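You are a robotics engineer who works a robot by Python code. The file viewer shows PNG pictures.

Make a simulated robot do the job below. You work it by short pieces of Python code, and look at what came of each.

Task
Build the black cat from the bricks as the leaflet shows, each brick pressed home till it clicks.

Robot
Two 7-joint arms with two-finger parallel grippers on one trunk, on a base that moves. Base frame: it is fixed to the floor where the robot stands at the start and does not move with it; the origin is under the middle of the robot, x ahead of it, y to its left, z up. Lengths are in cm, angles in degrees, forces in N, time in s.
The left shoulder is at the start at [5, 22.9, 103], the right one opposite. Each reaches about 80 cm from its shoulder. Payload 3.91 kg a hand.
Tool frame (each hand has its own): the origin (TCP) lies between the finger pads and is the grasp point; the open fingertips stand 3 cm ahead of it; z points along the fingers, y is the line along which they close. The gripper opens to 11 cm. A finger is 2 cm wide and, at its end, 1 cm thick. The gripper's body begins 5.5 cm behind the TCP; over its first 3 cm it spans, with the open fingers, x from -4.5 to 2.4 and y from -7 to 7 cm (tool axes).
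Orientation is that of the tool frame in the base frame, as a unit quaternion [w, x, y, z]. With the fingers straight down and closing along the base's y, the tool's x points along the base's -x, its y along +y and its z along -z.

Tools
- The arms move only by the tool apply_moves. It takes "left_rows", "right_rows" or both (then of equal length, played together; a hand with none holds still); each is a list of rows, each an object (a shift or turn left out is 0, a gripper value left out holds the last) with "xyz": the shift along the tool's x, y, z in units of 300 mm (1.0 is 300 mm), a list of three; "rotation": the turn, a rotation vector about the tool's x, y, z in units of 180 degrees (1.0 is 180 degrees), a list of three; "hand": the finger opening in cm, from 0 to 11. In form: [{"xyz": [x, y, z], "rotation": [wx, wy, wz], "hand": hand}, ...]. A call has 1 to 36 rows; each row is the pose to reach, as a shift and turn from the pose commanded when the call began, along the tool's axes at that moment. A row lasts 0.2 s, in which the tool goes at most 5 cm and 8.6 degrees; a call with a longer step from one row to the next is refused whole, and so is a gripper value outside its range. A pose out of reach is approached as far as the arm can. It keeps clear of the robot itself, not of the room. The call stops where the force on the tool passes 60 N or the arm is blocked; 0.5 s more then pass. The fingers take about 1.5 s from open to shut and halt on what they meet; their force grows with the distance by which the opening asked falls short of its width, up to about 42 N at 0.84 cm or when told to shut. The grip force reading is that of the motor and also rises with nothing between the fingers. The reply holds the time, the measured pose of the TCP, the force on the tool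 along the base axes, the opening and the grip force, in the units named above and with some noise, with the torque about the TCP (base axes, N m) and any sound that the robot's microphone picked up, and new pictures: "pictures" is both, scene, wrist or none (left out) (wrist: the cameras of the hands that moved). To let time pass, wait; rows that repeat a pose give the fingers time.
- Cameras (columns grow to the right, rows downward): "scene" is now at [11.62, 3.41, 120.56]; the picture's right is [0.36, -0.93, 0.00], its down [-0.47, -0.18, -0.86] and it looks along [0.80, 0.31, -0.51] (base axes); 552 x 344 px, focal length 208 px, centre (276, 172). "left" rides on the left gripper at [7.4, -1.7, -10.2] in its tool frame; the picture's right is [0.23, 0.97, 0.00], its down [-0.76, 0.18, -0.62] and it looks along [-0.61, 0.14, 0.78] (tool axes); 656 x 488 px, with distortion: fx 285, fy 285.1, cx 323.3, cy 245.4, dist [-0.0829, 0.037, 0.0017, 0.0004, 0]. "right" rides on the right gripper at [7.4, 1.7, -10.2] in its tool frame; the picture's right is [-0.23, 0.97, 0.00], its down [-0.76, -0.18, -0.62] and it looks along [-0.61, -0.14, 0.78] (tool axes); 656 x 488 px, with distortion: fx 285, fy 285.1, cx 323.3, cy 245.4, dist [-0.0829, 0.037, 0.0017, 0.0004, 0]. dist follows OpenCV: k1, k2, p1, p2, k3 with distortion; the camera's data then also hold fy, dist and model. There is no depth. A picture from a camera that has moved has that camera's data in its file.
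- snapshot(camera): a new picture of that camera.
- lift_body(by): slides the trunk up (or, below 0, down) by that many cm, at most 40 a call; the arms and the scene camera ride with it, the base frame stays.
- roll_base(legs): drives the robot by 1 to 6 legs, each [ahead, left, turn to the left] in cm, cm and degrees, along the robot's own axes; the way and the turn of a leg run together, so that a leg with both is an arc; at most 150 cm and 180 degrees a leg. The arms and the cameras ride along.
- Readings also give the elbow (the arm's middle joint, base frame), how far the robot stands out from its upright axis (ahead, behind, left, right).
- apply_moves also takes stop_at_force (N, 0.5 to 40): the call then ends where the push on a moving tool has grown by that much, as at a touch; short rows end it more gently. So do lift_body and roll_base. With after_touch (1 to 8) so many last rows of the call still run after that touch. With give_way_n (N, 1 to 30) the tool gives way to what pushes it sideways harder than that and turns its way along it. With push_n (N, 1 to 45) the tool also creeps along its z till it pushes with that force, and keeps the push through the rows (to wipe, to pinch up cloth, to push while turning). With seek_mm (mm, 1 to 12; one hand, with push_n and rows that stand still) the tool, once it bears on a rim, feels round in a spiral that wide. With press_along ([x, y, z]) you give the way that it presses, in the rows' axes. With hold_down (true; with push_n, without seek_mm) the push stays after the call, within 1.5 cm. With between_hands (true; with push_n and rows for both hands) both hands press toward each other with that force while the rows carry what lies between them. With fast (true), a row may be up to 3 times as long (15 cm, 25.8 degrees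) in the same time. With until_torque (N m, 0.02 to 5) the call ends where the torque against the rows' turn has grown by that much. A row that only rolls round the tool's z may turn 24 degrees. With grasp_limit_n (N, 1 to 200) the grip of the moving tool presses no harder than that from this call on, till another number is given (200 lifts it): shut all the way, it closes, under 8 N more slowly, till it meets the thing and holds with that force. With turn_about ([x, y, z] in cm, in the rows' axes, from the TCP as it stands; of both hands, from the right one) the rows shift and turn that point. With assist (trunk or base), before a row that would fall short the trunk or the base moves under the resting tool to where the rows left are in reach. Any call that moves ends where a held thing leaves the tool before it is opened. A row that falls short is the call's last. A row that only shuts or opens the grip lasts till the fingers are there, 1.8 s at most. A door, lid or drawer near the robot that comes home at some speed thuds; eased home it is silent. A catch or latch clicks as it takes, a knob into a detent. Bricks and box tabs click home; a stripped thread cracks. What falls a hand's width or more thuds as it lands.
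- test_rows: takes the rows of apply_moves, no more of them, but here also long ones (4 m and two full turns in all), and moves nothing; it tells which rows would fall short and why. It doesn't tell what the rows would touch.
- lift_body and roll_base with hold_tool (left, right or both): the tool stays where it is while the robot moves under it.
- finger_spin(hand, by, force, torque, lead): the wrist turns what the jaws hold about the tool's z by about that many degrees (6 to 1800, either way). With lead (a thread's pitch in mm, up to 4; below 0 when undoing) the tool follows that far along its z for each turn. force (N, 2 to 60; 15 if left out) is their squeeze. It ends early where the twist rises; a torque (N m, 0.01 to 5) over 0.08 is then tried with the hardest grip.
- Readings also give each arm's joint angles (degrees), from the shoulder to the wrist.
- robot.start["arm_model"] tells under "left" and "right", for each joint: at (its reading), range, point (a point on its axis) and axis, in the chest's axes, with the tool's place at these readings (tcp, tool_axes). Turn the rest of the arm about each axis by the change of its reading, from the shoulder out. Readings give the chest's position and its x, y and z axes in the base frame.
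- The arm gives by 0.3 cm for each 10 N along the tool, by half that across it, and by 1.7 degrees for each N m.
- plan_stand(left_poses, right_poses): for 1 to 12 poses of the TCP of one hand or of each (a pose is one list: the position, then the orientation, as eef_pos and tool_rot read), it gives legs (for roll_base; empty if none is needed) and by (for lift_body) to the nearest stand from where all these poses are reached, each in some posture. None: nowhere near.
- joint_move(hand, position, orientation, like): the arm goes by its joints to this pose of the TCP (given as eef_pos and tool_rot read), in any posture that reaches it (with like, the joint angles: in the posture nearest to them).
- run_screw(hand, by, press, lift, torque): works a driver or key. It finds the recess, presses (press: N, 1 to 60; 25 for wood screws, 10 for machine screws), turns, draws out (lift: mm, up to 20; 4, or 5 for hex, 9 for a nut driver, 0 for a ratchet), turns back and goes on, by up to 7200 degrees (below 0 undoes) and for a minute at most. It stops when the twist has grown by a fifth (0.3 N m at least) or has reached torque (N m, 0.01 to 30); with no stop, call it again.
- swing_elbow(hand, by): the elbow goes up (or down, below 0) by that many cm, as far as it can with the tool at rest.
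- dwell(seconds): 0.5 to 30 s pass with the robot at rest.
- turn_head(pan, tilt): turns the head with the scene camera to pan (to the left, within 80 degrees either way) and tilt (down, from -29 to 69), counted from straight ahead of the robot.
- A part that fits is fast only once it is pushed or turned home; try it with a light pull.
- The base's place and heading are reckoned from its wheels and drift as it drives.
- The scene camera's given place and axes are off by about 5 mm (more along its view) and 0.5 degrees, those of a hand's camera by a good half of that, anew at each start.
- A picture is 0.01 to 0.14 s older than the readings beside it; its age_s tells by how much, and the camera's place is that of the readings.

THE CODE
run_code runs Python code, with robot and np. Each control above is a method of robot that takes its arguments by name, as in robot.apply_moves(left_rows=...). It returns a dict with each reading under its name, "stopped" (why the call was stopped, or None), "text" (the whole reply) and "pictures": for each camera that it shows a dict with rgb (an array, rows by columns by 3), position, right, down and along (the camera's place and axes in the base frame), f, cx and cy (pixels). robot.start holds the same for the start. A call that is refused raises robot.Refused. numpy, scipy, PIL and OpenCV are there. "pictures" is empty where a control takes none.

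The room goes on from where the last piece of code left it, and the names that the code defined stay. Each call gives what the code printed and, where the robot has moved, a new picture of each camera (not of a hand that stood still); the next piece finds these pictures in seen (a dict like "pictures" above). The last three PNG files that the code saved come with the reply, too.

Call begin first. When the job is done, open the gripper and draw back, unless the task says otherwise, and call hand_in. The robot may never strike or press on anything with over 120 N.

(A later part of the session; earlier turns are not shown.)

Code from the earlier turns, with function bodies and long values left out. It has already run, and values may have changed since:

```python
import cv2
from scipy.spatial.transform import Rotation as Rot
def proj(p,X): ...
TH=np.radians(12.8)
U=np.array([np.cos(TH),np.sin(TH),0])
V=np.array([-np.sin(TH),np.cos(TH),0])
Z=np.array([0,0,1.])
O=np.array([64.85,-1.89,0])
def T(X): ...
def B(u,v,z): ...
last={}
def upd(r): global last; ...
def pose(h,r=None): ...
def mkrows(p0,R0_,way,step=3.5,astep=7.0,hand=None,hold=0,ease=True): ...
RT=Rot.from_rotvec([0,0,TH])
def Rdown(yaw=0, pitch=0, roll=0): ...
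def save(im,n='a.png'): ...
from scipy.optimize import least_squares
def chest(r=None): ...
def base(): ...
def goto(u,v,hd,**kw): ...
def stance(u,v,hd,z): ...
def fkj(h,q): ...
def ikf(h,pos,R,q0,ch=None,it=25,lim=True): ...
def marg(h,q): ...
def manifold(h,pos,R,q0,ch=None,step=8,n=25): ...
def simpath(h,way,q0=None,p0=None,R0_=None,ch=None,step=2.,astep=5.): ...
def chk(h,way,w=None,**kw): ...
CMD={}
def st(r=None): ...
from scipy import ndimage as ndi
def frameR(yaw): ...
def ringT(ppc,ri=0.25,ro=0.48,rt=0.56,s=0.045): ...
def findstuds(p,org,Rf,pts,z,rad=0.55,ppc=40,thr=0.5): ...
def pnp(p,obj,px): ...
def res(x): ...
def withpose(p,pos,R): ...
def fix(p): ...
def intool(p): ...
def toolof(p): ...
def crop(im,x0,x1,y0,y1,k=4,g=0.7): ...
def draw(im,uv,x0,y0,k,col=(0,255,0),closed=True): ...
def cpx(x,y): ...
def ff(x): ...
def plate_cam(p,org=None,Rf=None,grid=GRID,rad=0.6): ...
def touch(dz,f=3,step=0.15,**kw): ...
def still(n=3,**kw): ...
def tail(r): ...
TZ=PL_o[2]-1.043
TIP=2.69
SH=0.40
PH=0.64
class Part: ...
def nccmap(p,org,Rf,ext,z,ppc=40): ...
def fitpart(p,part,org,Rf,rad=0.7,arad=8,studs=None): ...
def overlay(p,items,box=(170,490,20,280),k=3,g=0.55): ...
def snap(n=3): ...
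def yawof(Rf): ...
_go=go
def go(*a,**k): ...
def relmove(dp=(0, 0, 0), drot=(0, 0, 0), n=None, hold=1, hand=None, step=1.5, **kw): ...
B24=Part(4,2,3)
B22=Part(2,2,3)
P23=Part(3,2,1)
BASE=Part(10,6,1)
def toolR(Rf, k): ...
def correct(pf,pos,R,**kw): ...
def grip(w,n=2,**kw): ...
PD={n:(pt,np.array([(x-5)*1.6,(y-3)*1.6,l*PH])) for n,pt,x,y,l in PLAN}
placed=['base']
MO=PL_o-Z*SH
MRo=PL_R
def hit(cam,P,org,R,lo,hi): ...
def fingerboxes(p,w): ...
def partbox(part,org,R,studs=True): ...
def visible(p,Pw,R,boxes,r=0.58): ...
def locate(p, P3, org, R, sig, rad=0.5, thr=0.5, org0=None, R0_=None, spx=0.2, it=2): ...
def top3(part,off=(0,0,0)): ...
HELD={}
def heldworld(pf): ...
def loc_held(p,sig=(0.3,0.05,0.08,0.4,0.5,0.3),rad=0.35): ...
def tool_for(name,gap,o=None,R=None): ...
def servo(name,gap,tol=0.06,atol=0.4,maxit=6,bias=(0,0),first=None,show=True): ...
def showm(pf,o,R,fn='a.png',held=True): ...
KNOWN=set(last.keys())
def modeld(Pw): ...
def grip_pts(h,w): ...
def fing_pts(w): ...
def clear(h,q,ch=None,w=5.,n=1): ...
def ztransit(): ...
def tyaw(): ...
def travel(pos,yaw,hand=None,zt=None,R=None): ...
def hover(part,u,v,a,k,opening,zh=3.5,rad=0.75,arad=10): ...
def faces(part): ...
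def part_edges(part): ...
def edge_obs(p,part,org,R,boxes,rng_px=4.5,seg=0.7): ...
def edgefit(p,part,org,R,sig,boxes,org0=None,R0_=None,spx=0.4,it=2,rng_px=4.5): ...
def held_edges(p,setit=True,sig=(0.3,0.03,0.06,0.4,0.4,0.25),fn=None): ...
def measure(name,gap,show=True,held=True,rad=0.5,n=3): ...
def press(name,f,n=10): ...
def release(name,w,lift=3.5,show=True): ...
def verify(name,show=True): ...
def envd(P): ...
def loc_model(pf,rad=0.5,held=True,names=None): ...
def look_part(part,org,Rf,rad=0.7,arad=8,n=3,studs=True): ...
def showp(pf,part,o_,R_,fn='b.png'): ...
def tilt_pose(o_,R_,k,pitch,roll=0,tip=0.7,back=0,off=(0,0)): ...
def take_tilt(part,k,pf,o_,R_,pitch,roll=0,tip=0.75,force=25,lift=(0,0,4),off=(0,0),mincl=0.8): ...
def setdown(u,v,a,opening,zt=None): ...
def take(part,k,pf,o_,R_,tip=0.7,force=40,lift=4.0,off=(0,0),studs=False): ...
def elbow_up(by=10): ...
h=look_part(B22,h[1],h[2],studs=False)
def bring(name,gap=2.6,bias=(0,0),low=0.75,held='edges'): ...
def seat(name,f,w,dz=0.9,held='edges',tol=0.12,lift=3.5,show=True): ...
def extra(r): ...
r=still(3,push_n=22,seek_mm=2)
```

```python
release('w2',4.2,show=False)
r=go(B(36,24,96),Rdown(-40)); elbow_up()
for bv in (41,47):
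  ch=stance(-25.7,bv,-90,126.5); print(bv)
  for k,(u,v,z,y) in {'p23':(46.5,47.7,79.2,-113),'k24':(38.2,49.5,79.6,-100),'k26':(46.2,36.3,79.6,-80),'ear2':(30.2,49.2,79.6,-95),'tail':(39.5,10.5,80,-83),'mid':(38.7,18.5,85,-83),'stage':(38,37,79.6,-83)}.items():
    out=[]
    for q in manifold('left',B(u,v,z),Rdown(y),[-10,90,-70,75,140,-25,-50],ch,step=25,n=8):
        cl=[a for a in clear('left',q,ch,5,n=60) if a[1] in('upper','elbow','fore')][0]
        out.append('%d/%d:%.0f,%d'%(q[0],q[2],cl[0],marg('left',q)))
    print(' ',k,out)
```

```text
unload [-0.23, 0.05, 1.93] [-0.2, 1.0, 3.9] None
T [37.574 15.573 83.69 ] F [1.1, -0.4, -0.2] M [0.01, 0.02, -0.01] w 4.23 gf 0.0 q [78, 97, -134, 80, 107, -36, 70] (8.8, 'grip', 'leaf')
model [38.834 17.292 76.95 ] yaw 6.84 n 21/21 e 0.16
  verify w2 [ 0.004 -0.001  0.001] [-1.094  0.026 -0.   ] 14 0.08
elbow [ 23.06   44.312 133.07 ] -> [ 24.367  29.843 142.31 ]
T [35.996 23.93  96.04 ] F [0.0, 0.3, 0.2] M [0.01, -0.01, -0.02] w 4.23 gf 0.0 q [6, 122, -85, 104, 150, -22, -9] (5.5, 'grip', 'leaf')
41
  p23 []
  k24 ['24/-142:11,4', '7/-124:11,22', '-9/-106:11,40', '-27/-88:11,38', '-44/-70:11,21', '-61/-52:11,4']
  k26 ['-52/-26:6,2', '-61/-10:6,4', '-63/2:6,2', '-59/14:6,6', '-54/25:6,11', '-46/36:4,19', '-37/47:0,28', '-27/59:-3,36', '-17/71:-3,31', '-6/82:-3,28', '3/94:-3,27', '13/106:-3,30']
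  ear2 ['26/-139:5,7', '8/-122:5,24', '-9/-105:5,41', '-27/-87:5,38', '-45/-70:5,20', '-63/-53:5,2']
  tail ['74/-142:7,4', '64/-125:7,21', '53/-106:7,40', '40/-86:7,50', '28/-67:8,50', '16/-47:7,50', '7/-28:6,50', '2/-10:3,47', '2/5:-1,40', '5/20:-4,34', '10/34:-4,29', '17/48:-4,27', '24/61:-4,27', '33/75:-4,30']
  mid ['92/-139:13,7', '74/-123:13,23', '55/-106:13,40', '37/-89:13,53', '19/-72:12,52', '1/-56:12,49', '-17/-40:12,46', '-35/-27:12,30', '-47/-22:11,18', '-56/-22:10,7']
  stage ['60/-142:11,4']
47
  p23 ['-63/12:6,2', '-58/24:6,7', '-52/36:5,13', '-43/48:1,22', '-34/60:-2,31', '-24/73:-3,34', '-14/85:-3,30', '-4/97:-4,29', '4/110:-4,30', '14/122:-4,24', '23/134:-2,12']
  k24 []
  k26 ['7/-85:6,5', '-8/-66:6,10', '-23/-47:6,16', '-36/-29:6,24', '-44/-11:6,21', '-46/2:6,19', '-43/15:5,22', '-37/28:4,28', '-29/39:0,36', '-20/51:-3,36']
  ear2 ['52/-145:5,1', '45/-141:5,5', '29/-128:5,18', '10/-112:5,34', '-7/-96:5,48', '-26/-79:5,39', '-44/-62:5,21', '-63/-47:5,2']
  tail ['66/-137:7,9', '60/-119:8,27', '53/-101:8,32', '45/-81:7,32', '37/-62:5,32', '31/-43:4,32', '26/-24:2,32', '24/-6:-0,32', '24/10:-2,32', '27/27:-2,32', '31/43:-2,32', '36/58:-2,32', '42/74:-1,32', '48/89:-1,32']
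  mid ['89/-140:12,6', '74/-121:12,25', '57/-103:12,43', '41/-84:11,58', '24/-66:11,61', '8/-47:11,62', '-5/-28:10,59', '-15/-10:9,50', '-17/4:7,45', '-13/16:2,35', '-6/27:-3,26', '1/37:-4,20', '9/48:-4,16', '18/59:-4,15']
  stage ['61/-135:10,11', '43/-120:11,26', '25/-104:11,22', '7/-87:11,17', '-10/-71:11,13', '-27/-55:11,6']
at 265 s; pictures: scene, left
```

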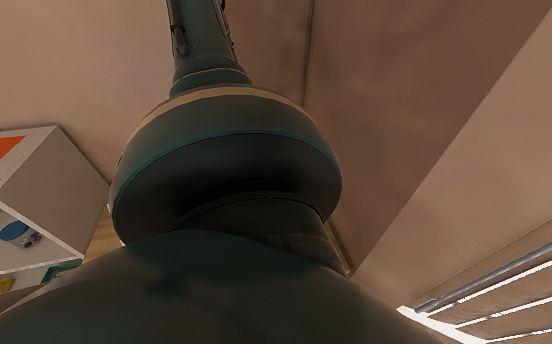

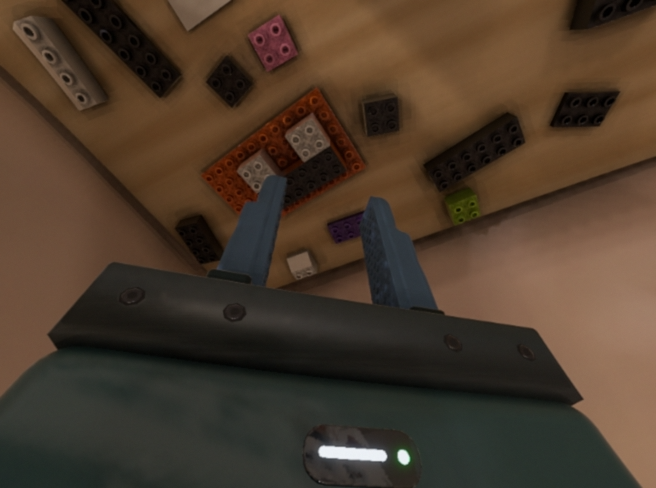

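```python
for bv in (46,50,54):
  ch=stance(-25.7,bv,-90,126.5); print(bv)
  q0,e=ikf('left',B(38,30,90),Rdown(-83),[30,105,-90,90,120,-30,-30],ch)
  for k,(u,v,z,y) in {'p23':(46.5,47.7,79.2,-113),'k24':(38.2,49.5,79.6,-10),'k26':(46.2,36.3,79.6,-80),'ear2':(30.2,49.2,79.6,-95),'tail':(39.5,10.5,80,-83),'mid':(38.7,18.5,85,-83),'stage':(38,37,79.6,-83)}.items():
    w=[(B(u,v,88),Rdown(y)),(B(u,v,z),Rdown(y))]
    print(' ',k,chk('left',w,5,q0=q0,p0=B(38,30,90),R0_=Rdown(-83),ch=ch))
```

```text
46
  p23 ((3.4, 'grip', 'bwall'), np.float64(4.74), 1, array([  57.,   99., -143.,   67.,  163.,  -25., -105.]))
  k24 ((6.8, 'grip', 'leaf'), np.float64(2.43), 1, array([  55.,  104., -143.,   83.,  163.,  -15.,   -4.]))
  k26 ((3.2, 'grip', 'bwall'), np.float64(1.79), 1, array([  66.,   89., -146.,   60.,  157.,  -30.,  -60.]))
  ear2 ((2.7, 'fing', 'prop2'), np.float64(0.94), 1, array([  55.,  105., -146.,   97.,  159.,   -1.,  -86.]))
  tail ((6.2, 'elbow', 'leaf'), np.float64(0.0), 36, array([ 37.,  64., -66.,  38.,  97., -58., -25.]))
  mid ((10.5, 'grip', 'bwall'), np.float64(0.0), 42, array([ 29.,  87., -73.,  70., 105., -48., -16.]))
  stage ((10.5, 'grip', 'model'), np.float64(0.01), 22, array([  37.,   95., -116.,   79.,  142.,  -18.,  -49.]))
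50
  p23 ((3.4, 'grip', 'bwall'), np.float64(3.58), 2, array([  57.,   95., -142.,   65.,  162.,  -27., -101.]))
  k24 ((6.8, 'grip', 'leaf'), np.float64(1.11), 2, array([  52.,  100., -139.,   81.,  162.,  -15.,   -0.]))
  k26 ((3.2, 'grip', 'bwall'), np.float64(0.0), 9, array([  27.,   83., -103.,   50.,  155.,  -37.,  -58.]))
  ear2 ((2.5, 'fing', 'prop2'), np.float64(0.02), 11, array([  47.,  101., -136.,   97.,  119.,   -1.,  -42.]))
  tail ((3.5, 'elbow', 'leaf'), np.float64(0.02), 9, array([ 48.,  49., -62.,  11.,  91., -63., -37.]))
  mid ((9.4, 'upper', 'prop2'), np.float64(0.0), 46, array([ 32.,  80., -68.,  63., 100., -55., -15.]))
  stage ((9.8, 'upper', 'prop2'), np.float64(0.0), 33, array([  28.,   93., -101.,   78.,  131.,  -22.,  -36.]))
54
  p23 ((3.4, 'grip', 'bwall'), np.float64(2.42), 1, array([  63.,   91., -146.,   61.,  163.,  -29.,  -99.]))
  k24 ((6.9, 'grip', 'leaf'), np.float64(0.01), 2, array([  45.,   96., -130.,   79.,  162.,  -16.,    3.]))
  k26 ((3.2, 'grip', 'bwall'), np.float64(0.0), 24, array([ 22.,  80., -87.,  45., 140., -42., -49.]))
  ear2 ((2.5, 'fing', 'prop2'), np.float64(0.03), 33, array([  7.,  98., -97.,  97., 101.,  -1., -17.]))
  tail ((3.3, 'fore', 'leaf'), np.float64(2.07), 10, array([ 50.,  47., -58.,  12.,  84., -63., -34.]))
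  mid ((7.2, 'upper', 'prop2'), np.float64(0.0), 51, array([ 36.,  73., -63.,  54.,  93., -61., -17.]))
  stage ((8.9, 'upper', 'prop2'), np.float64(0.0), 43, array([ 22.,  90., -89.,  75., 121., -28., -28.]))
at 265 s; pictures: none, as the robot has not moved
```

```python
r=go(B(34,27,108),Rdown(-110)); st()
def fkw(q):
    c,Rc=chest(); p,R,_,_=fkj('left',q); return c+Rc@p,Rot.from_matrix(Rc@R)
q=np.array(last['left_joint angles'],float)
q1=q.copy();q1[5]=18
q2=q1.copy();q2[4]-=180;q2[6]+=180
q3=q2.copy();q3[5]=-q[5]
def jpath(a,b,n): return [a+(b-a)*i/n for i in range(1,n+1)]
segs=[jpath(q,q1,12),jpath(q1,q2,18),jpath(q2,q3,6)]
print(q,q3,min(clear('left',a) for s_ in segs for a in s_))
print(T(fkw(q1)[0]),T(fkw(q3)[0]))
```

```text
T [ 34.033  26.888 108.06 ] F [0.6, 0.9, -0.7] M [-0.01, 0.03, 0.0] w 4.23 gf 0.1 q [35, 144, -89, 113, 126, -46, -65] (9.9, 'fing', 'leaf')
[ 35.  143.8 -88.6 113.4 126.  -45.8 -65.2] [ 35.  143.8 -88.6 113.4 -54.   45.8 114.8] (4.9, 'fing', 'bwall')
[ 46.057  14.973 118.755] [ 33.992  26.932 108.071]
at 268 s; pictures: scene, left
```

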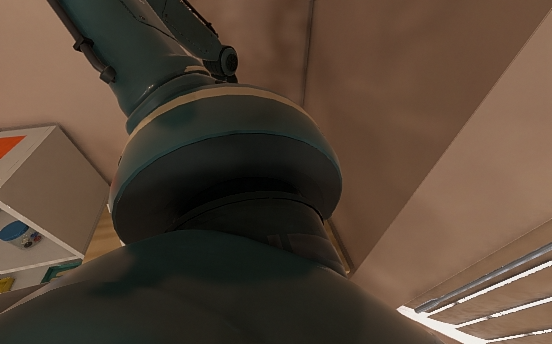

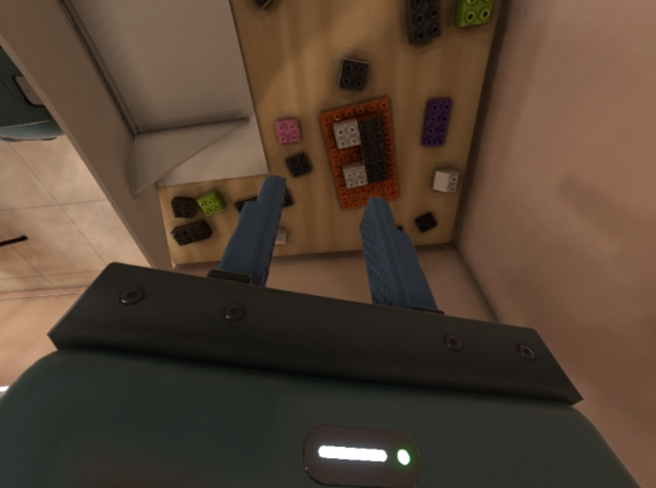

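```python
for s_ in segs:
    way=[fkw(a) for a in s_]
    r=go(way=way,step=4.5,astep=8.3,force=True,pictures='none',stop_at_force=10); st()
    if r['stopped'] or np.abs(np.array(r['left_joint angles'])-s_[-1]).max()>45: print('off plan',s_[-1]); break
```

```text
T [ 45.991  15.25  118.75 ] F [0.5, 0.8, -1.0] M [-0.05, -0.01, -0.03] w 4.23 gf 0.1 q [31, 144, -89, 114, 121, 21, -58] (5.3, 'fing', 'bwall')
T [ 40.228  20.528 110.44 ] F [0.5, 0.8, 0.3] M [0.01, 0.02, 0.01] w 4.23 gf 0.1 q [0, 144, -87, 114, 60, 20, 16] (11.3, 'fing', 'bwall')
off plan [ 35.  143.8 -88.6 113.4 -54.   18.  114.8]
at 285 s; pictures: scene, left
```

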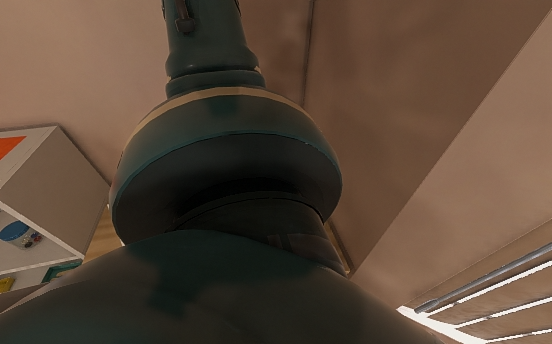

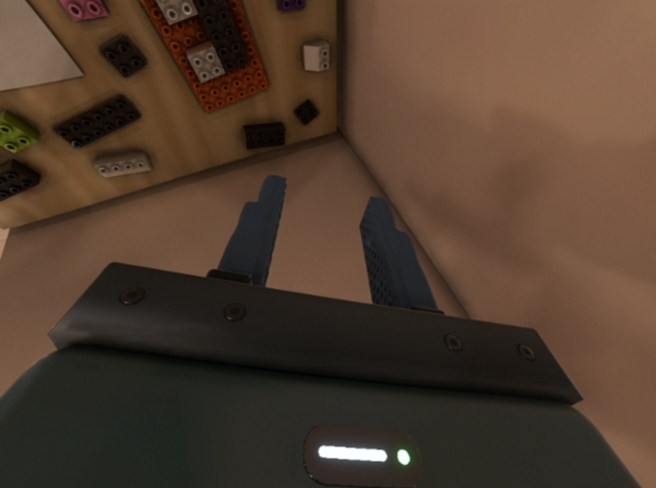

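```python
print(chk('left',[(B(34,27,108),Rdown(-110))]))
for R_mid,pm in [(Rdown(-110,0,0),B(38,32,108)),(Rdown(-110,-20,0),B(36,36,109)),(Rdown(-110,-25,-15),B(40,36,110))]:
    print(chk('left',[(pm,R_mid),(B(34,30,106),Rdown(-110))]))
```

```text
((9.9, 'fing', 'leaf'), np.float64(0.0), 1, array([-27., 145., -87., 113.,  43.,  39.,  37.]))
((9.6, 'fing', 'leaf'), np.float64(0.0), 2, array([-24., 140., -91., 113.,  45.,  37.,  30.]))
((8.3, 'elbow', 'rwall'), np.float64(0.46), 1, array([-28., 140., -91., 113.,  50.,  39.,  27.]))
((6.4, 'elbow', 'rwall'), np.float64(0.0), 2, array([-25., 140., -91., 113.,  46.,  37.,  29.]))
at 285 s; pictures: none, as the robot has not moved
```

```python
r=go(B(36,31,106),Rdown(-110),pictures='none'); st()
elbow_up()
```

```text
T [ 36.152  31.206 105.81 ] F [-0.1, 0.8, 0.3] M [0.0, 0.02, 0.01] w 4.23 gf 0.0 q [-24, 137, -93, 108, 44, 39, 31] (11.7, 'fing', 'leaf')
elbow [ 19.689  19.677 146.92 ] -> [ 19.438  23.405 148.93 ]
T [ 36.126  31.181 105.81 ] F [-0.5, 0.4, 1.0] M [-0.02, 0.0, 0.0] w 4.23 gf 0.0 q [-13, 138, -94, 108, 29, 33, 42] (11.7, 'fing', 'leaf')
at 287 s; pictures: scene, left
```

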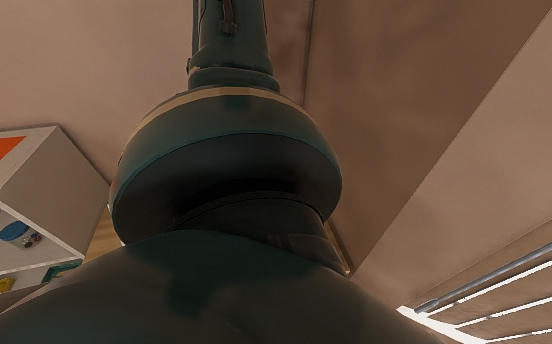

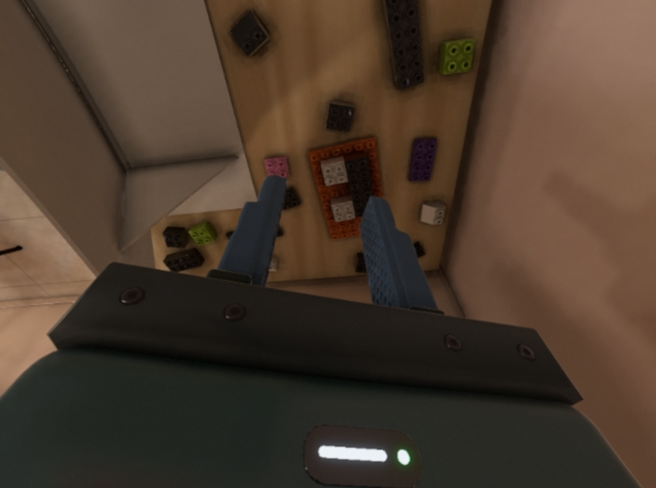

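```python
def tyaw():
    m=(RT.inv()*pose('left')[1]).as_matrix(); a=np.degrees(np.arctan2(-m[1,0],-m[0,0]))
    return a-360 if a>-45 else a
def reanchor(Told,yold):
    # keep the model's table coordinates: move the table frame with it
    global O,U,V,RT,TH
    Rw=MRo; TH=TH+np.radians(yawof(Rw)-yold); U=np.array([np.cos(TH),np.sin(TH),0]);V=np.array([-np.sin(TH),np.cos(TH),0]);RT=Rot.from_rotvec([0,0,TH])
    O=np.array([MO[0],MO[1],0])-Told[0]*U-Told[1]*V
def find_model(rad=1.3):
    global MO,MRo
    pf=fix(snap(3)); boxes=[partbox(PD[n][0],MO+MRo.apply(PD[n][1]),MRo) for n in placed if n!='base']+fingerboxes(pf,last['left_gripper_width'])
    if HELD: boxes.append(partbox(HELD['part'],*heldworld(pf)))
    P3=top3(*PD['base']); P3=P3[visible(pf,MO+MRo.apply(P3),MRo,boxes)]
    o,R,sc=fitpart(pf,BASE,MO-Z*PH,MRo,rad,3,studs=P3[:,:2]); print('coarse shift',T(o+Z*PH)-T(MO),yawof(R)-yawof(MRo),sc.mean().round(2),sc.min().round(2),len(sc))
    MO=o+Z*PH; MRo=R; o,R=loc_model(pf)
    save(overlay(pf,[(PD[k][0],o+R.apply(PD[k][1]),R,(0,160,255)) for k in placed[:1]+placed[-1:]],(150,510,0,280),k=2),'c.png')
def rebase(v,u=-25.7,look=(38,20,None,-100)):
    Told,yold=T(MO),yawof(MRo)
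    r=goto(u,v,base()[1]); assert not r['stopped']
    travel(B(look[0],look[1],look[2] or ztransit()+3),look[3]); st()
    find_model(); reanchor(Told,yold); print('base now',base())
rebase(44)
```

```text
base (array([-25.684,  43.983]), np.float64(-89.7)) None
T [37.955 20.183 88.02 ] F [0.1, 0.4, 0.0] M [0.02, 0.03, 0.02] w 4.23 gf 0.1 q [-66, 124, -30, 79, 21, 27, 91] (11.1, 'grip', 'leaf')
coarse shift [-0.026  0.024  0.   ] -5.95848964035639e-06 0.78 0.61 17
model [38.815 17.324 76.987] yaw 6.80 n 27/27 e 0.21
base now (array([-25.692,  43.958]), np.float64(-89.65953239181667))
at 291 s; pictures: scene, right, left, c.png
```

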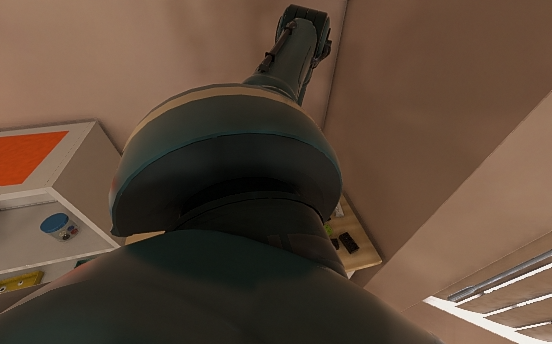

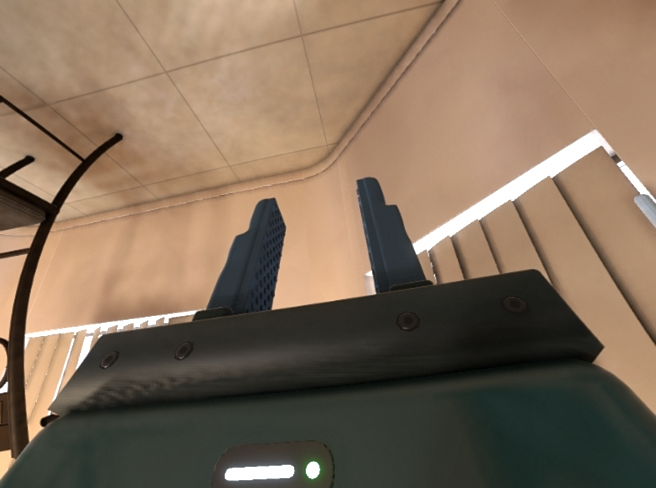

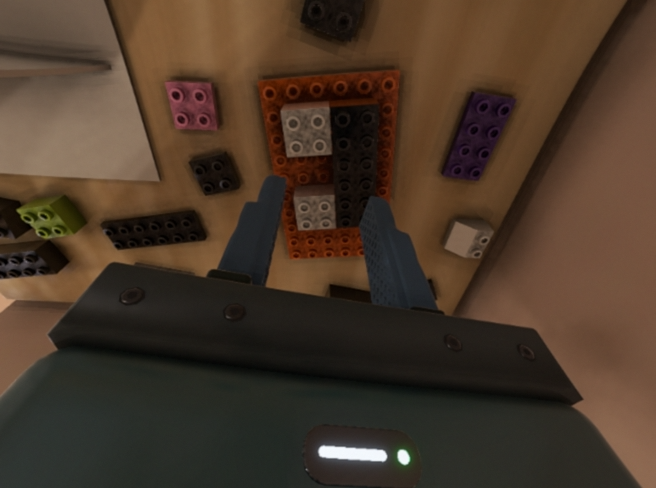

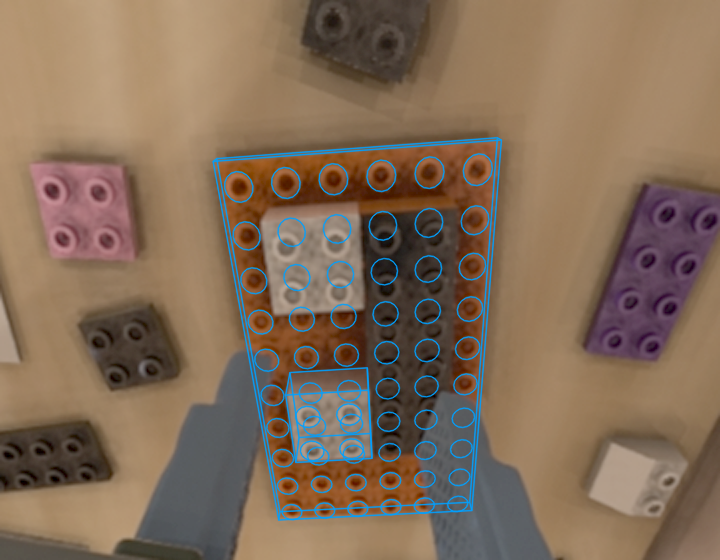

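```python
def st(r=None):
    r=r or last; p,R=pose('left',r)
    print('T',T(p).round(2),'F',r['left_force'],'w',r['left_gripper_width'],'q',np.round(r['left_joint angles']).astype(int).tolist(),'elb',T(r['left_elbow']).round().tolist(),clear('left',r['left_joint angles'],w=r['left_gripper_width']))
st(); elbow_up()
print(chk('left',[(B(46.5,47.7,86),Rdown(-113)),(B(46.5,47.7,79.2),Rdown(-113))]))
```

```text
T [37.97 20.15 88.02] F [0.1, 0.4, 0.0] w 4.23 q [-66, 124, -30, 79, 21, 27, 91] elb [23.0, 24.0, 133.0] (11.1, 'grip', 'leaf')
elbow [ 23.22   23.603 132.86 ] -> [ 23.258  23.861 132.76 ]
T [37.98 20.17 88.03] F [0.3, -0.8, -0.4] w 4.23 q [-66, 124, -30, 79, 21, 27, 90] elb [23.0, 24.0, 133.0] (11.2, 'grip', 'leaf')
((3.4, 'grip', 'bwall'), np.float64(0.0), 2, array([-29.,  80., -69.,  44.,  15.,  38.,  51.]))
at 291 s; pictures: scene
```

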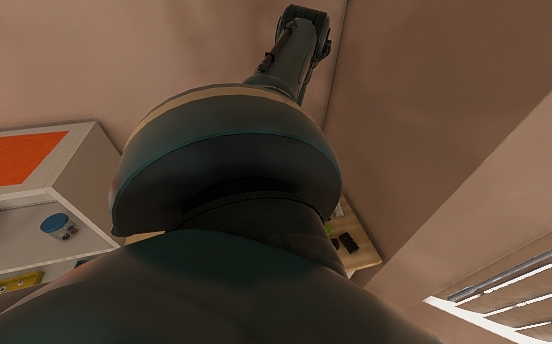

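```python
_go0=_go
def go(pos=None,R=None,way=None,**k):
    CMD['left']=None; p0,R0_=pose('left')
    if way is None: way=[(p0 if pos is None else np.array(pos,float),R0_ if R is None else R)]
    if not k.get('force'):
        t=robot.test_rows(left_rows=mkrows(p0,R0_,way,k.get('step',3.5),k.get('astep',7.0)))['text']
        if 'every row' not in t: raise RuntimeError(t)
    return _go0(way=way,**k)
def hover(part,u,v,a,k,opening,zh=3.5,rad=0.75,arad=10):
    travel(B(u,v,TZ+TIP+part.h+SH+zh-1.5),a+k,hand=opening); st()
    pf,o_,R_=look_part(part,B(u,v,TZ),frameR(a),rad,arad)
    showp(pf,part,o_,R_)
    return pf,o_,R_
h=hover(P23,46.5,47.7,-24,-90,5.0)
```

```text
T [46.54 47.57 82.06] F [-0.7, -0.7, 0.0] w 5.03 q [-31, 86, -74, 51, 24, 38, 45] elb [28.0, 41.0, 124.0] (3.2, 'grip', 'bwall')
part [46.549 47.614 76.299] -24.9 ncc 0.67 | edges [46.525 47.522 75.992] -25.5 18 0.1
at 295 s; pictures: scene, left, b.png
```

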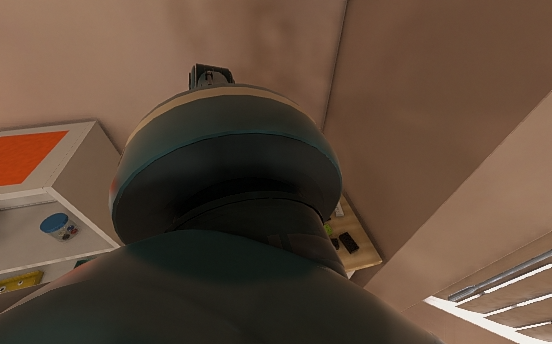

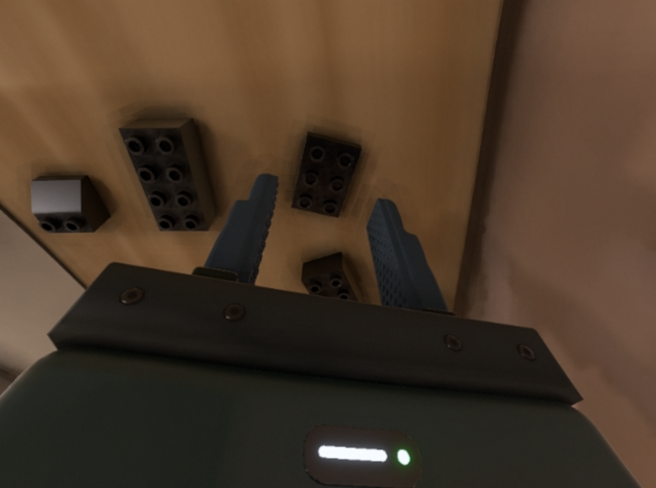

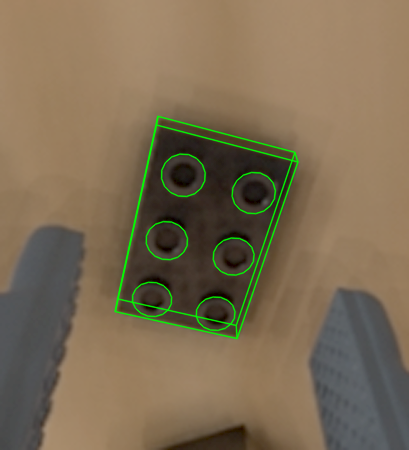

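```python
EG=0.8
import inspect
def edge_obs(p,part,org,R,boxes,rng_px=4.5,seg=0.7):
    cam=np.array(p['position']); cl=R.inv().apply(cam-org); raw=p['rgb'].astype(np.float32)/255.; img=raw**0.8; lin=raw**EG
    bx=list(boxes)+[(org,R,[x-.5,y-.5,part.h+0.01],[x+.5,y+.5,part.h+SH]) for x,y in part.studs]; out=[]
    for a,b,f1,f2 in part_edges(part):
        v1=(f1[:3]@cl+f1[3])/np.linalg.norm(cl); v2=(f2[:3]@cl+f2[3])/np.linalg.norm(cl)
        if max(v1,v2)<0.12: continue
        if 0<min(v1,v2)<0.12: continue
        L=np.linalg.norm(b-a); n=max(1,int(L/seg))
        for k in range(n):
            ts=(0.12+(L-0.24)*(k+np.linspace(0,1,7))/n)/L; Q=a+np.outer(ts,b-a); W=org+R.apply(Q)
            if any(hit(cam,W,*q).any() for q in bx): continue
            uv=proj(p,W); d=uv[-1]-uv[0]
            if np.linalg.norm(d)<3 or uv[:,1].min()<6: continue
            nr=np.array([-d[1],d[0]])/np.linalg.norm(d); s=np.arange(-rng_px-1,rng_px+1.01,0.25)
            xy=(uv[:,None]+s[None,:,None]*nr).astype(np.float32)
            G=[np.linalg.norm(ndi.gaussian_filter1d(cv2.remap(I,xy[...,0],xy[...,1],cv2.INTER_CUBIC).mean(0),2,axis=0,order=1),axis=1)*4 for I in(img,lin)]
            g0,g=G; i=(g0*np.exp(-s**2/(2*rng_px**2)))[4:-4].argmax()+4; st_=g0[i]
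            while 4<i<len(g)-5 and max(g[i-1],g[i+1])>g[i]: i+=1 if g[i+1]>g[i-1] else -1
            if i<=4 or i>=len(g)-5 or st_<0.012: continue
            so=s[i]+0.25*(g[i-1]-g[i+1])/(2*(g[i-1]-2*g[i]+g[i+1]))
            out.append((Q[3],uv[3]+so*nr,nr,min(1,st_/0.05)))
    return out
def edgefit(p,part,org,R,sig,boxes,org0=None,R0_=None,spx=0.5,it=2,rng_px=4.5):
    org0=org if org0 is None else org0; R0_=R0_ or R; sig=np.array(sig,float); sig[3:]=np.radians(sig[3:])
    for k in range(it):
        ob=edge_obs(p,part,org,R,boxes,rng_px if k==0 else 2.5)
        if len(ob)<3: return org,R,0,9.,ob
        Q,px,nr,w=[np.array(a) for a in zip(*ob)]; w=w*min(1,np.sqrt(8/len(w))); rw=np.ones(len(w))
        def ee(x): return ((proj(p,org0+R0_.apply(x[:3])+(R0_*Rot.from_rotvec(x[3:])).apply(Q))-px)*nr).sum(1)
        x=np.r_[R0_.inv().apply(org-org0),(R0_.inv()*R).as_rotvec()]
        for j in range(4):
            x=least_squares(lambda x:np.r_[ee(x)*w*rw/spx,x/sig],x,x_scale=[1,1,1,.1,.1,.1],max_nfev=5).x; rw=1/np.sqrt(1+(ee(x)/0.7)**2)
        org=org0+R0_.apply(x[:3]); R=R0_*Rot.from_rotvec(x[3:])
    return org,R,len(ob),float(np.median(np.abs(ee(x)))),ob
pf=h[0]
for EG in (0.8,1.0,1.5,2.2):
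    for sz in (1,0.05):
        o2,R2,ne,e,ob=edgefit(pf,P23,B(46.549,47.614,TZ),frameR(-25),[0.2,0.2,sz,0.1,0.1,3],[],it=3); print(EG,sz,T(o2),round(yawof(R2),2),ne,round(e,2))
for nm,pt,uu,vv,aa in (('k24',B24,38.2,49.6,-9),):
    o1,R1_,sc=fitpart(pf,pt,B(uu,vv,TZ),frameR(aa)); print(T(o1),yawof(R1_),sc.mean())
    for EG in (0.8,1.5,2.2):
        o2,R2,ne,e,ob=edgefit(pf,pt,o1,R1_,[0.2,0.2,1,0.1,0.1,3],[],it=3); print(EG,T(o2),round(yawof(R2),2),ne,round(e,2))
```

```text
0.8 1 [46.525 47.523 75.993] -25.44 18 0.1
0.8 0.05 [46.511 47.63  76.275] -25.43 18 0.18
1.0 1 [46.527 47.53  76.011] -25.45 18 0.09
1.0 0.05 [46.515 47.631 76.274] -25.44 18 0.18
1.5 1 [46.532 47.548 76.056] -25.47 18 0.09
1.5 0.05 [46.523 47.633 76.273] -25.46 18 0.21
2.2 1 [46.539 47.572 76.115] -25.46 18 0.12
2.2 0.05 [46.532 47.636 76.273] -25.45 18 0.22
[38.053 49.643 76.299] -11.665666261902649 0.7460996
0.8 [37.916 49.574 76.08 ] -11.61 32 0.2
1.5 [37.923 49.576 76.078] -11.55 31 0.18
2.2 [37.929 49.578 76.077] -11.5 29 0.13
at 295 s; pictures: none, as the robot has not moved
```

```python
EG=1.8
def look_part(part,org,Rf,rad=0.7,arad=8,n=3,studs=True,sz=0.07):
    pf=fix(snap(n)); sc=np.zeros(1); o_,R_=np.array([org[0],org[1],TZ]),Rf
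    if studs: o_,R_,sc=fitpart(pf,part,o_,Rf,rad,arad)
    o2,R2,ne,e,ob=edgefit(pf,part,o_,R_,[0.3,0.3,sz,0.1,0.1,3],fingerboxes(pf,last['left_gripper_width']-0.2),it=3)
    print('part',T(o_).round(2),round(yawof(R_),1),'ncc %.2f'%sc.mean(),'| edges',T(o2).round(2),round(yawof(R2),1),ne,round(e,2))
    if ne>=6 and e<0.4: o_,R_=o2,frameR(yawof(R2))
    return pf,o_,R_
def take_plate(part,k,pf,o_,R_,tip=0.1,force=40,lift=4.0,off=(0,0)):
    def tgt(dz): return o_+R_.apply([off[0],off[1],0])+Z*(TIP+dz)
    c=chk('left',[(tgt(0),toolR(R_,k))]); print(c); assert c[0][0]>0.8
    correct(pf,tgt(1.1),toolR(R_,k),step=1.0,hold=2,stop_at_force=6); assert not last['stopped']
    pf,o_,R_=look_part(part,o_,R_,0.4,4,studs=True)
    correct(pf,tgt(0.5),toolR(R_,k),step=0.3,hold=1,stop_at_force=4)
    r=relmove(-Z*1.0,n=10,hold=0,stop_at_force=2); st(); assert r['stopped']
    t_,Rt=toolof(fix(snap(1))); z0=(t_[2]+pose('left')[0][2])/2; print('touch z',t_[2]-TIP-TZ)
    r=relmove(Z*tip,hold=2); st()
    pf,o_,R_=look_part(part,o_,R_,0.4,4,studs=True,sz=0.15)
    t_,Rt=toolof(pf); print('rise',(t_[2]+pose('left')[0][2])/2-z0)
    r=grip(0,2,grasp_limit_n=force); extra(r)
    Ho=Rt.inv().apply(o_-t_); HR=Rt.inv()*R_
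    Rq=Rdown(k).inv()*frameR(0); dv=(HR*Rq.inv()).as_rotvec(); print('in tool',Ho,np.degrees(dv))
    HR=Rot.from_rotvec([0.5*dv[0],dv[1],0])*Rq; Ho[1]=0.02
    HELD.clear(); HELD.update(part=part,o=Ho,R=HR,o0=Ho.copy(),R0=HR,k=k)
    held_edges(snap())
    r=relmove(Z*lift,step=1.0); st(); extra(r)
    held_edges(snap(),fn='b.png')
h=look_part(P23,h[1],h[2])
take_plate(P23,-90,*h,tip=0.25)
p=snap(); o_s=(HELD['o'].copy(),HELD['R']); loc_held(p); HELD['o'],HELD['R']=o_s
```

```text
part [46.54 47.62 76.3 ] -25.5 ncc 0.67 | edges [46.53 47.62 76.25] -25.5 18 0.21
((3.3, 'grip', 'bwall'), np.float64(0.0), 37, array([-26.,  79., -73.,  44.,  16.,  38.,  48.]))
corr [-0.069  0.109 -1.914] [ 0.167 -0.208 -1.357]
part [46.38 47.66 76.3 ] -25.0 ncc 0.66 | edges [46.36 47.68 76.24] -25.5 19 0.16
corr [-0.007 -0.025 -0.789] [-0.357 -0.182 -0.161]
STOPPED stopped in row 6 (left hand): the force on the tool changed by as much as was asked; the commanded pose now lies on the row's line, as far along as the tool got
T [46.46 47.46 78.94] F [0.5, -0.1, -0.3] w 5.03 q [-27, 79, -73, 44, 17, 38, 47] elb [27.0, 43.0, 121.0] (3.4, 'grip', 'bwall')
touch z 0.013213525096389844
T [46.42 47.56 79.19] F [-0.8, 0.3, -0.7] w 5.03 q [-27, 80, -73, 45, 18, 37, 47] elb [27.0, 42.0, 121.0] (3.4, 'grip', 'bwall')
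part [46.54 47.8  76.3 ] -25.5 ncc 0.68 | edges [46.52 47.81 76.3 ] -25.5 15 0.03
rise 0.19437344524627065
in tool [ 0.167 -0.064  2.846] [ 0.207  0.038 -0.409]
held(edges) [ 0.147 -0.007  2.874] [ 0.004 -0.057 -0.082] n 10 e 0.06
T [46.47 47.58 83.4 ] F [0.5, 0.1, 0.2] w 3.07 q [-33, 89, -74, 55, 29, 37, 40] elb [28.0, 40.0, 125.0] (3.4, 'grip', 'bwall')
held(edges) [ 0.145 -0.007  2.876] [-0.002 -0.123 -0.074] n 10 e 0.18
held [0.161 0.009 2.868] [ 0.074 -0.25  -0.176] n 6/6 e 0.20
at 302 s; pictures: scene, left, b.png
```

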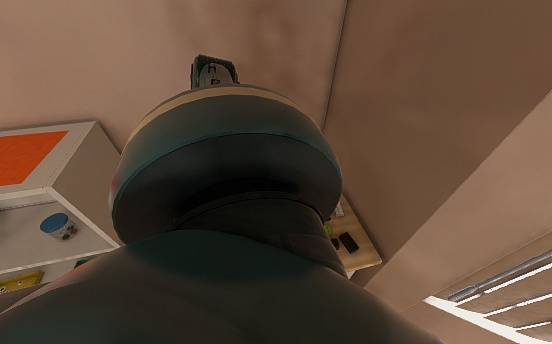

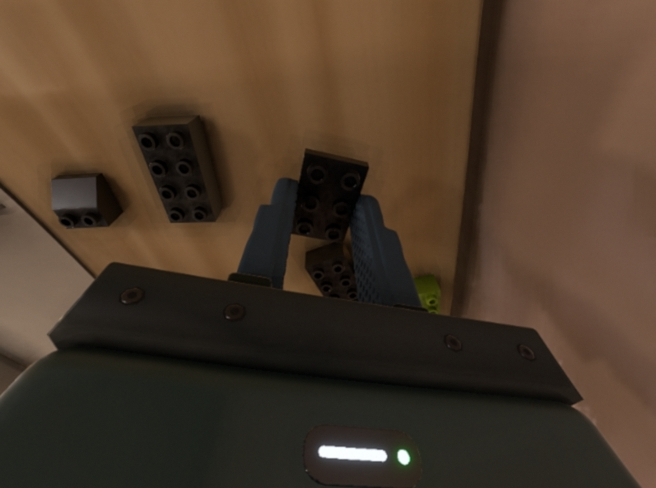

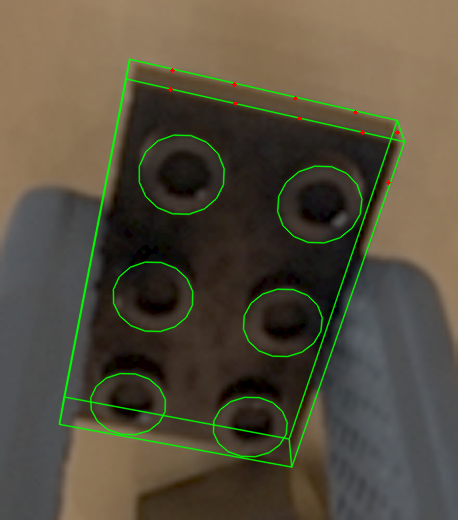

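```python
def settle(name,held=None,tries=3,tol=0.055,dz=0.9):
    for i in range(tries):
        r=relmove(-Z*dz,n=int(round(dz/0.1)),hold=0,stop_at_force=3); extra(r); assert r['stopped']
        r=still(4,push_n=3); extra(r)
        m=measure(name,0,show=False,held=held); d,dr=m[3],m[4]
        if np.abs(d[:2]).max()<tol and abs(dr[2])<0.6 or i==tries-1: break
        assert np.abs(d[:2]).max()<0.5
        r=relmove(Z*0.25-m[2].apply([d[0],d[1],0])*0.85,drot=[0,0,-np.radians(dr[2])*0.7],hold=1); dz=0.6
    st(); return m
m=bring('p23',gap=2.8,bias=(0.08,0),low=0.7)
m=settle('p23'); showm(*m[:3])
```

```text
Traceback (most recent call last):
  File "code63", line 24, in bring
    travel(tp+MRo.apply([bias[0]*1.5,bias[1]*1.5,0]),y,R=tR); st()
    ~~~~~~^^^^^^^^^^^^^^^^^^^^^^^^^^^^^^^^^^^^^^^^^^^^^^^^^^
  File "code54", line 27, in travel
    r=go(way=way,hand=hand,step=3.5,astep=8,hold=1)
  File "code74", line 9, in go
    return _go0(way=way,**k)
  File "code38", line 12, in go
    if not force and (c[0][0]<mincl or c[1]>0.3): raise RuntimeError('path check: '+str(c))
                                                  ^^^^^^^^^^^^^^^^^^^^^^^^^^^^^^^^^^^^^^^^^
RuntimeError: path check: ((-0.9, 'fing', 'bwall'), np.float64(11.63), 1, array([-65., 100.,  14.,  57., -83.,  40., 171.]))
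at 302 s; pictures: scene
```

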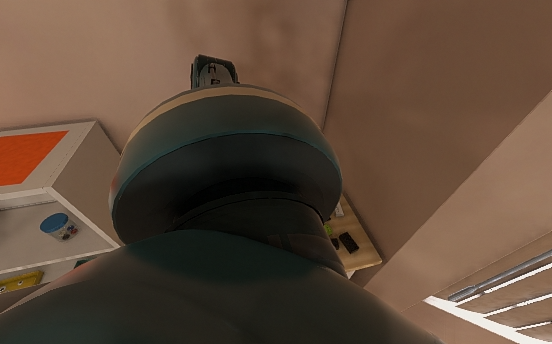

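```python
def toolclear(p,R,w):
    res=[]; G=R.apply(grip_pts('left',w))+p; F=R.apply(fing_pts(w))+p; Wr=(p+R.apply([0,0,-19.]))[None]; N=p+R.apply([[0,0,-19],[0,0,-16.5],[0,0,-14]])
    for k,Pp,rad in(('grip',G,0),('fing',F,0),('wrist',Wr,5.0),('neck',N,3.8)):
        for e,d in envd(T(Pp)).items(): res.append((round(float(d.min()-rad),1),k,e))
    res.append((round(float(modeld(G).min()),1),'grip','model'))
    return min(res)
def armclear(q): return [a for a in clear('left',q,w=3,n=60) if a[1] in('upper','elbow','fore')][0]
def densify(way,step,astep):
    pa,Ra=pose('left'); out=[]
    for pb,Rb in way:
        pb=np.array(pb,float); dr=(Ra.inv()*Rb).as_rotvec(); n=max(1,int(np.ceil(max(np.linalg.norm(pb-pa)/step,np.degrees(np.linalg.norm(dr))/astep)-1e-6)))
        out+=[(pa+(pb-pa)*i/n,Ra*Rot.from_rotvec(dr*i/n)) for i in range(1,n+1)]; pa,Ra=pb,Rb
    return out
def go(pos=None,R=None,way=None,step=3.0,astep=7.5,hand=None,hold=1,mincl=1.0,seg=3,verbose=False,**kw):
    p0,R0_=pose('left')
    if way is None: way=[(p0 if pos is None else np.array(pos,float),R0_ if R is None else R)]
    D=densify(way,step,astep); wd=max(last['left_gripper_width'],hand or 0)
    tc=min(toolclear(p,R_,wd) for p,R_ in D)
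    if tc[0]<mincl: raise RuntimeError('tool clearance '+str(tc))
    for i in range(0,len(D),seg):
        p0,R0_=pose('left'); part=D[i:i+seg]; lastseg=i+seg>=len(D)
        o=simpath('left',part)
        ac=min([armclear(q) for q,e in o if e<1]+[armclear(last['left_joint angles'])])
        if ac[0]<mincl+0.5: raise RuntimeError('arm clearance '+str(ac))
        rows=mkrows(p0,R0_,part,4.9,8.5,hand,hold if lastseg else 0)
        t=robot.test_rows(left_rows=rows)['text']
        if 'every row' not in t: raise RuntimeError(t)
        r=upd(robot.apply_moves(left_rows=rows,pictures='none',**kw)); extra(r)
        if verbose: st()
        if r['stopped']: raise RuntimeError(r['stopped'])
        if np.abs(r['left_force']).max()>5: raise RuntimeError('force '+str(r['left_force']))
    return r
def travel(pos,yaw,hand=None,zt=None,R=None,verbose=False):
    p0,R0_=pose('left'); zt=max(zt or ztransit(),pos[2]); y0=tyaw(); R=R or Rdown(yaw)
    a=np.array([p0[0],p0[1],max(zt,p0[2])]); b=np.array([pos[0],pos[1],zt])
    way=([(a,R0_)] if a[2]>p0[2]+0.1 else [])+[(a+(b-a)*s,Rdown(y0+(yaw-y0)*s)) for s in ((0.33,0.66) if abs(yaw-y0)>120 else ())]+[(b,R)]
    r=go(way=way,hand=hand,verbose=verbose)
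    if zt-pos[2]>0.2: r=go(pos,R,step=1.5,verbose=verbose)
    return r
tp,tR=tool_for('p23',2.8)
travel(tp+MRo.apply([0.12,0,0]),yawof(MRo)-90,R=tR,verbose=True)
```

```text
T [45.57 41.85 84.85] F [-0.1, -0.3, -1.0] w 3.07 q [-32, 95, -67, 63, 18, 32, 56] elb [28.0, 38.0, 128.0] (4.0, 'grip', 'bwall')
T [44.48 33.8  85.15] F [0.3, 1.1, 0.7] w 3.07 q [-37, 98, -49, 67, -6, 30, 87] elb [28.0, 37.0, 129.0] (5.1, 'grip', 'bwall')
T [43.04 25.53 84.84] F [0.6, -0.6, -0.4] w 3.07 q [-50, 96, -18, 66, -40, 35, 125] elb [28.0, 37.0, 128.0] (6.7, 'grip', 'bwall')
T [41.93 17.25 84.86] F [0.7, -0.2, 0.1] w 3.07 q [-7, 75, -18, 58, -91, 61, 151] elb [27.0, 39.0, 119.0] (7.5, 'grip', 'bwall')
T [41.21 11.55 85.03] F [0.2, -0.1, 0.3] w 3.07 q [15, 66, -24, 49, -103, 69, 156] elb [25.0, 34.0, 115.0] (6.9, 'elbow', 'leaf')
T [41.06 11.75 82.44] F [0.7, -0.8, -0.2] w 3.07 q [16, 63, -25, 45, -105, 67, 154] elb [25.0, 34.0, 114.0] (5.3, 'elbow', 'leaf')
at 308 s; pictures: scene, left
```

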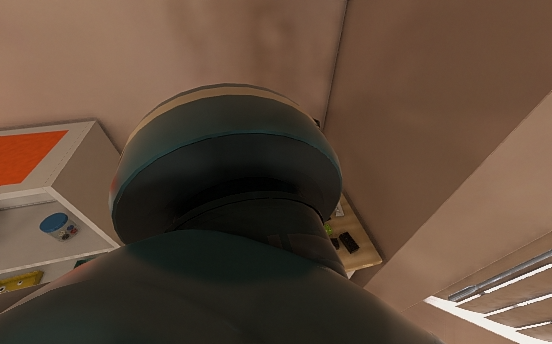

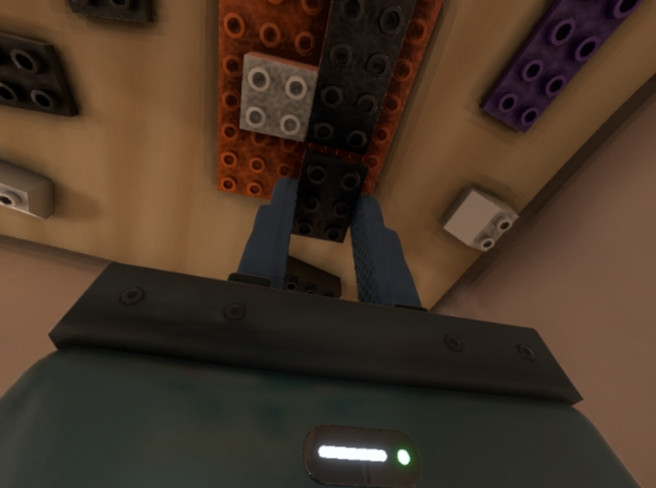

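```python
elbow_up(6)
m=measure('p23',2.8,show=False,rad=0.7,held=None)
m=servo('p23',0.7,first=m,bias=(0.08,0),tol=0.07,show=False)
m=settle('p23'); showm(*m[:3])
```

```text
elbow [ 24.716  33.876 113.58 ] -> [ 25.688  30.518 119.53 ]
T [41.23 11.67 82.55] F [0.1, 0.6, -0.2] w 3.07 q [48, 70, -92, 44, -66, 52, 151] elb [26.0, 31.0, 120.0] (7.9, 'grip', 'bwall')
model [38.889 17.263 76.926] yaw 6.76 n 14/14 e 0.15
  >> p23 offset [ 0.11  -0.005  2.683] rot [-0.006 -0.679 -0.082]
model [38.919 17.254 76.884] yaw 6.72 n 12/12 e 0.31
  >> p23 offset [0.167 0.045 0.685] rot [ 0.013 -0.229 -0.083]
model [38.917 17.246 76.871] yaw 6.71 n 12/12 e 0.40
  >> p23 offset [0.162 0.057 0.704] rot [ 0.014 -0.191 -0.084]
model [38.822 17.234 76.924] yaw 6.68 n 13/13 e 0.37
  >> p23 offset [0.063 0.099 0.703] rot [-0.052 -0.14  -0.127]
model [38.823 17.206 76.889] yaw 6.77 n 13/13 e 0.29
  >> p23 offset [-0.018 -0.042  0.712] rot [0.181 0.104 0.278]
model [38.834 17.253 77.015] yaw 6.86 n 13/13 e 0.42
  >> p23 offset [0.015 0.069 0.718] rot [0.251 0.111 0.301]
STOPPED stopped in row 4 (left hand): the force on the tool changed by as much as was asked; the commanded pose now lies on the row's line, as far along as the tool got
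model [38.954 17.187 76.935] yaw 6.86 n 12/12 e 0.22
  >> p23 offset [0.095 0.032 0.464] rot [0.162 0.055 0.165]
STOPPED stopped in row 4 (left hand): the force on the tool changed by as much as was asked; the commanded pose now lies on the row's line, as far along as the tool got
model [38.79  17.286 77.026] yaw 6.86 n 13/13 e 0.38
  >> p23 offset [-0.04   0.113  0.479] rot [ 0.104 -0.014 -0.244]
STOPPED stopped in row 6 (left hand): the force on the tool changed by as much as was asked; the commanded pose now lies on the row's line, as far along as the tool got
model [38.863 17.41  76.968] yaw 6.57 n 13/13 e 0.38
  >> p23 offset [-0.026 -0.023  0.401] rot [0.204 0.066 0.146]
T [40.92 11.83 80.28] F [-0.9, -0.4, 2.2] w 3.07 q [45, 66, -91, 36, -64, 52, 148] elb [24.0, 29.0, 117.0] (6.4, 'grip', 'model')
at 324 s; pictures: scene, left, a.png
```

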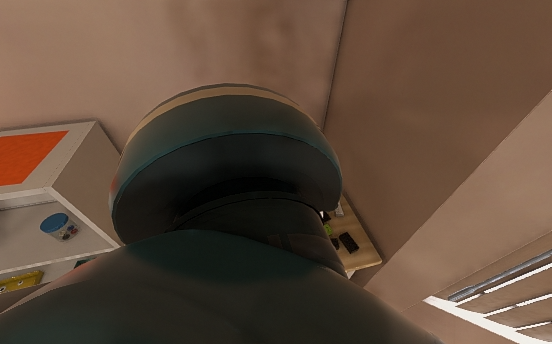

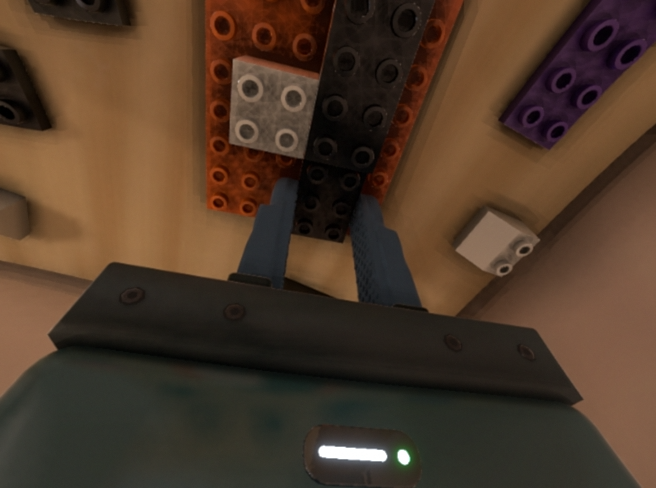

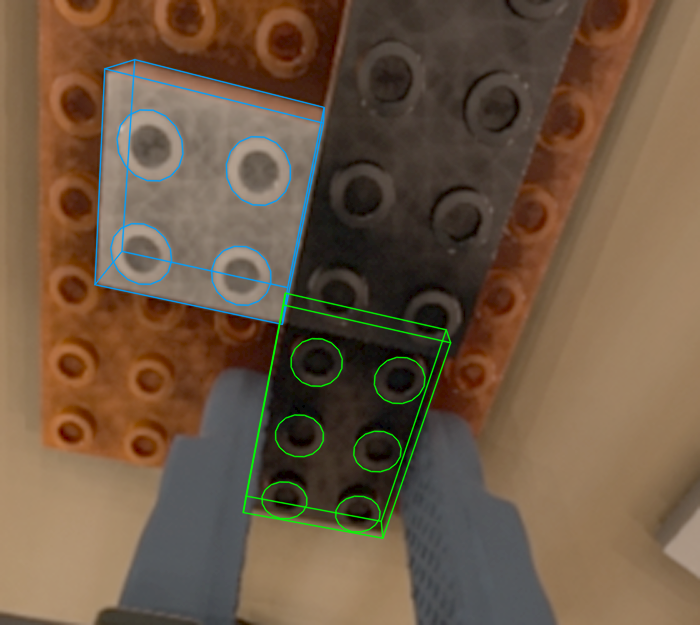

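```python
r=still(12,push_n=28); st(); extra(r)
m=measure('p23',0,show=False,held=None)
p=snap(); o_s=(HELD['o'].copy(),HELD['R']); loc_held(p); HELD['o'],HELD['R']=o_s
```

```text
T [41.02 11.89 80.04] F [-6.7, 1.5, 27.6] w 3.07 q [44, 64, -90, 32, -62, 53, 146] elb [24.0, 29.0, 116.0] (6.3, 'grip', 'model')
model [38.748 17.32  77.094] yaw 6.51 n 13/14 e 0.36
  >> p23 offset [-0.026 -0.021  0.2  ] rot [-0.01   0.05   0.217]
held [0.136 0.021 2.885] [ 0.114 -0.064 -0.139] n 6/6 e 0.20
at 326 s; pictures: scene
```

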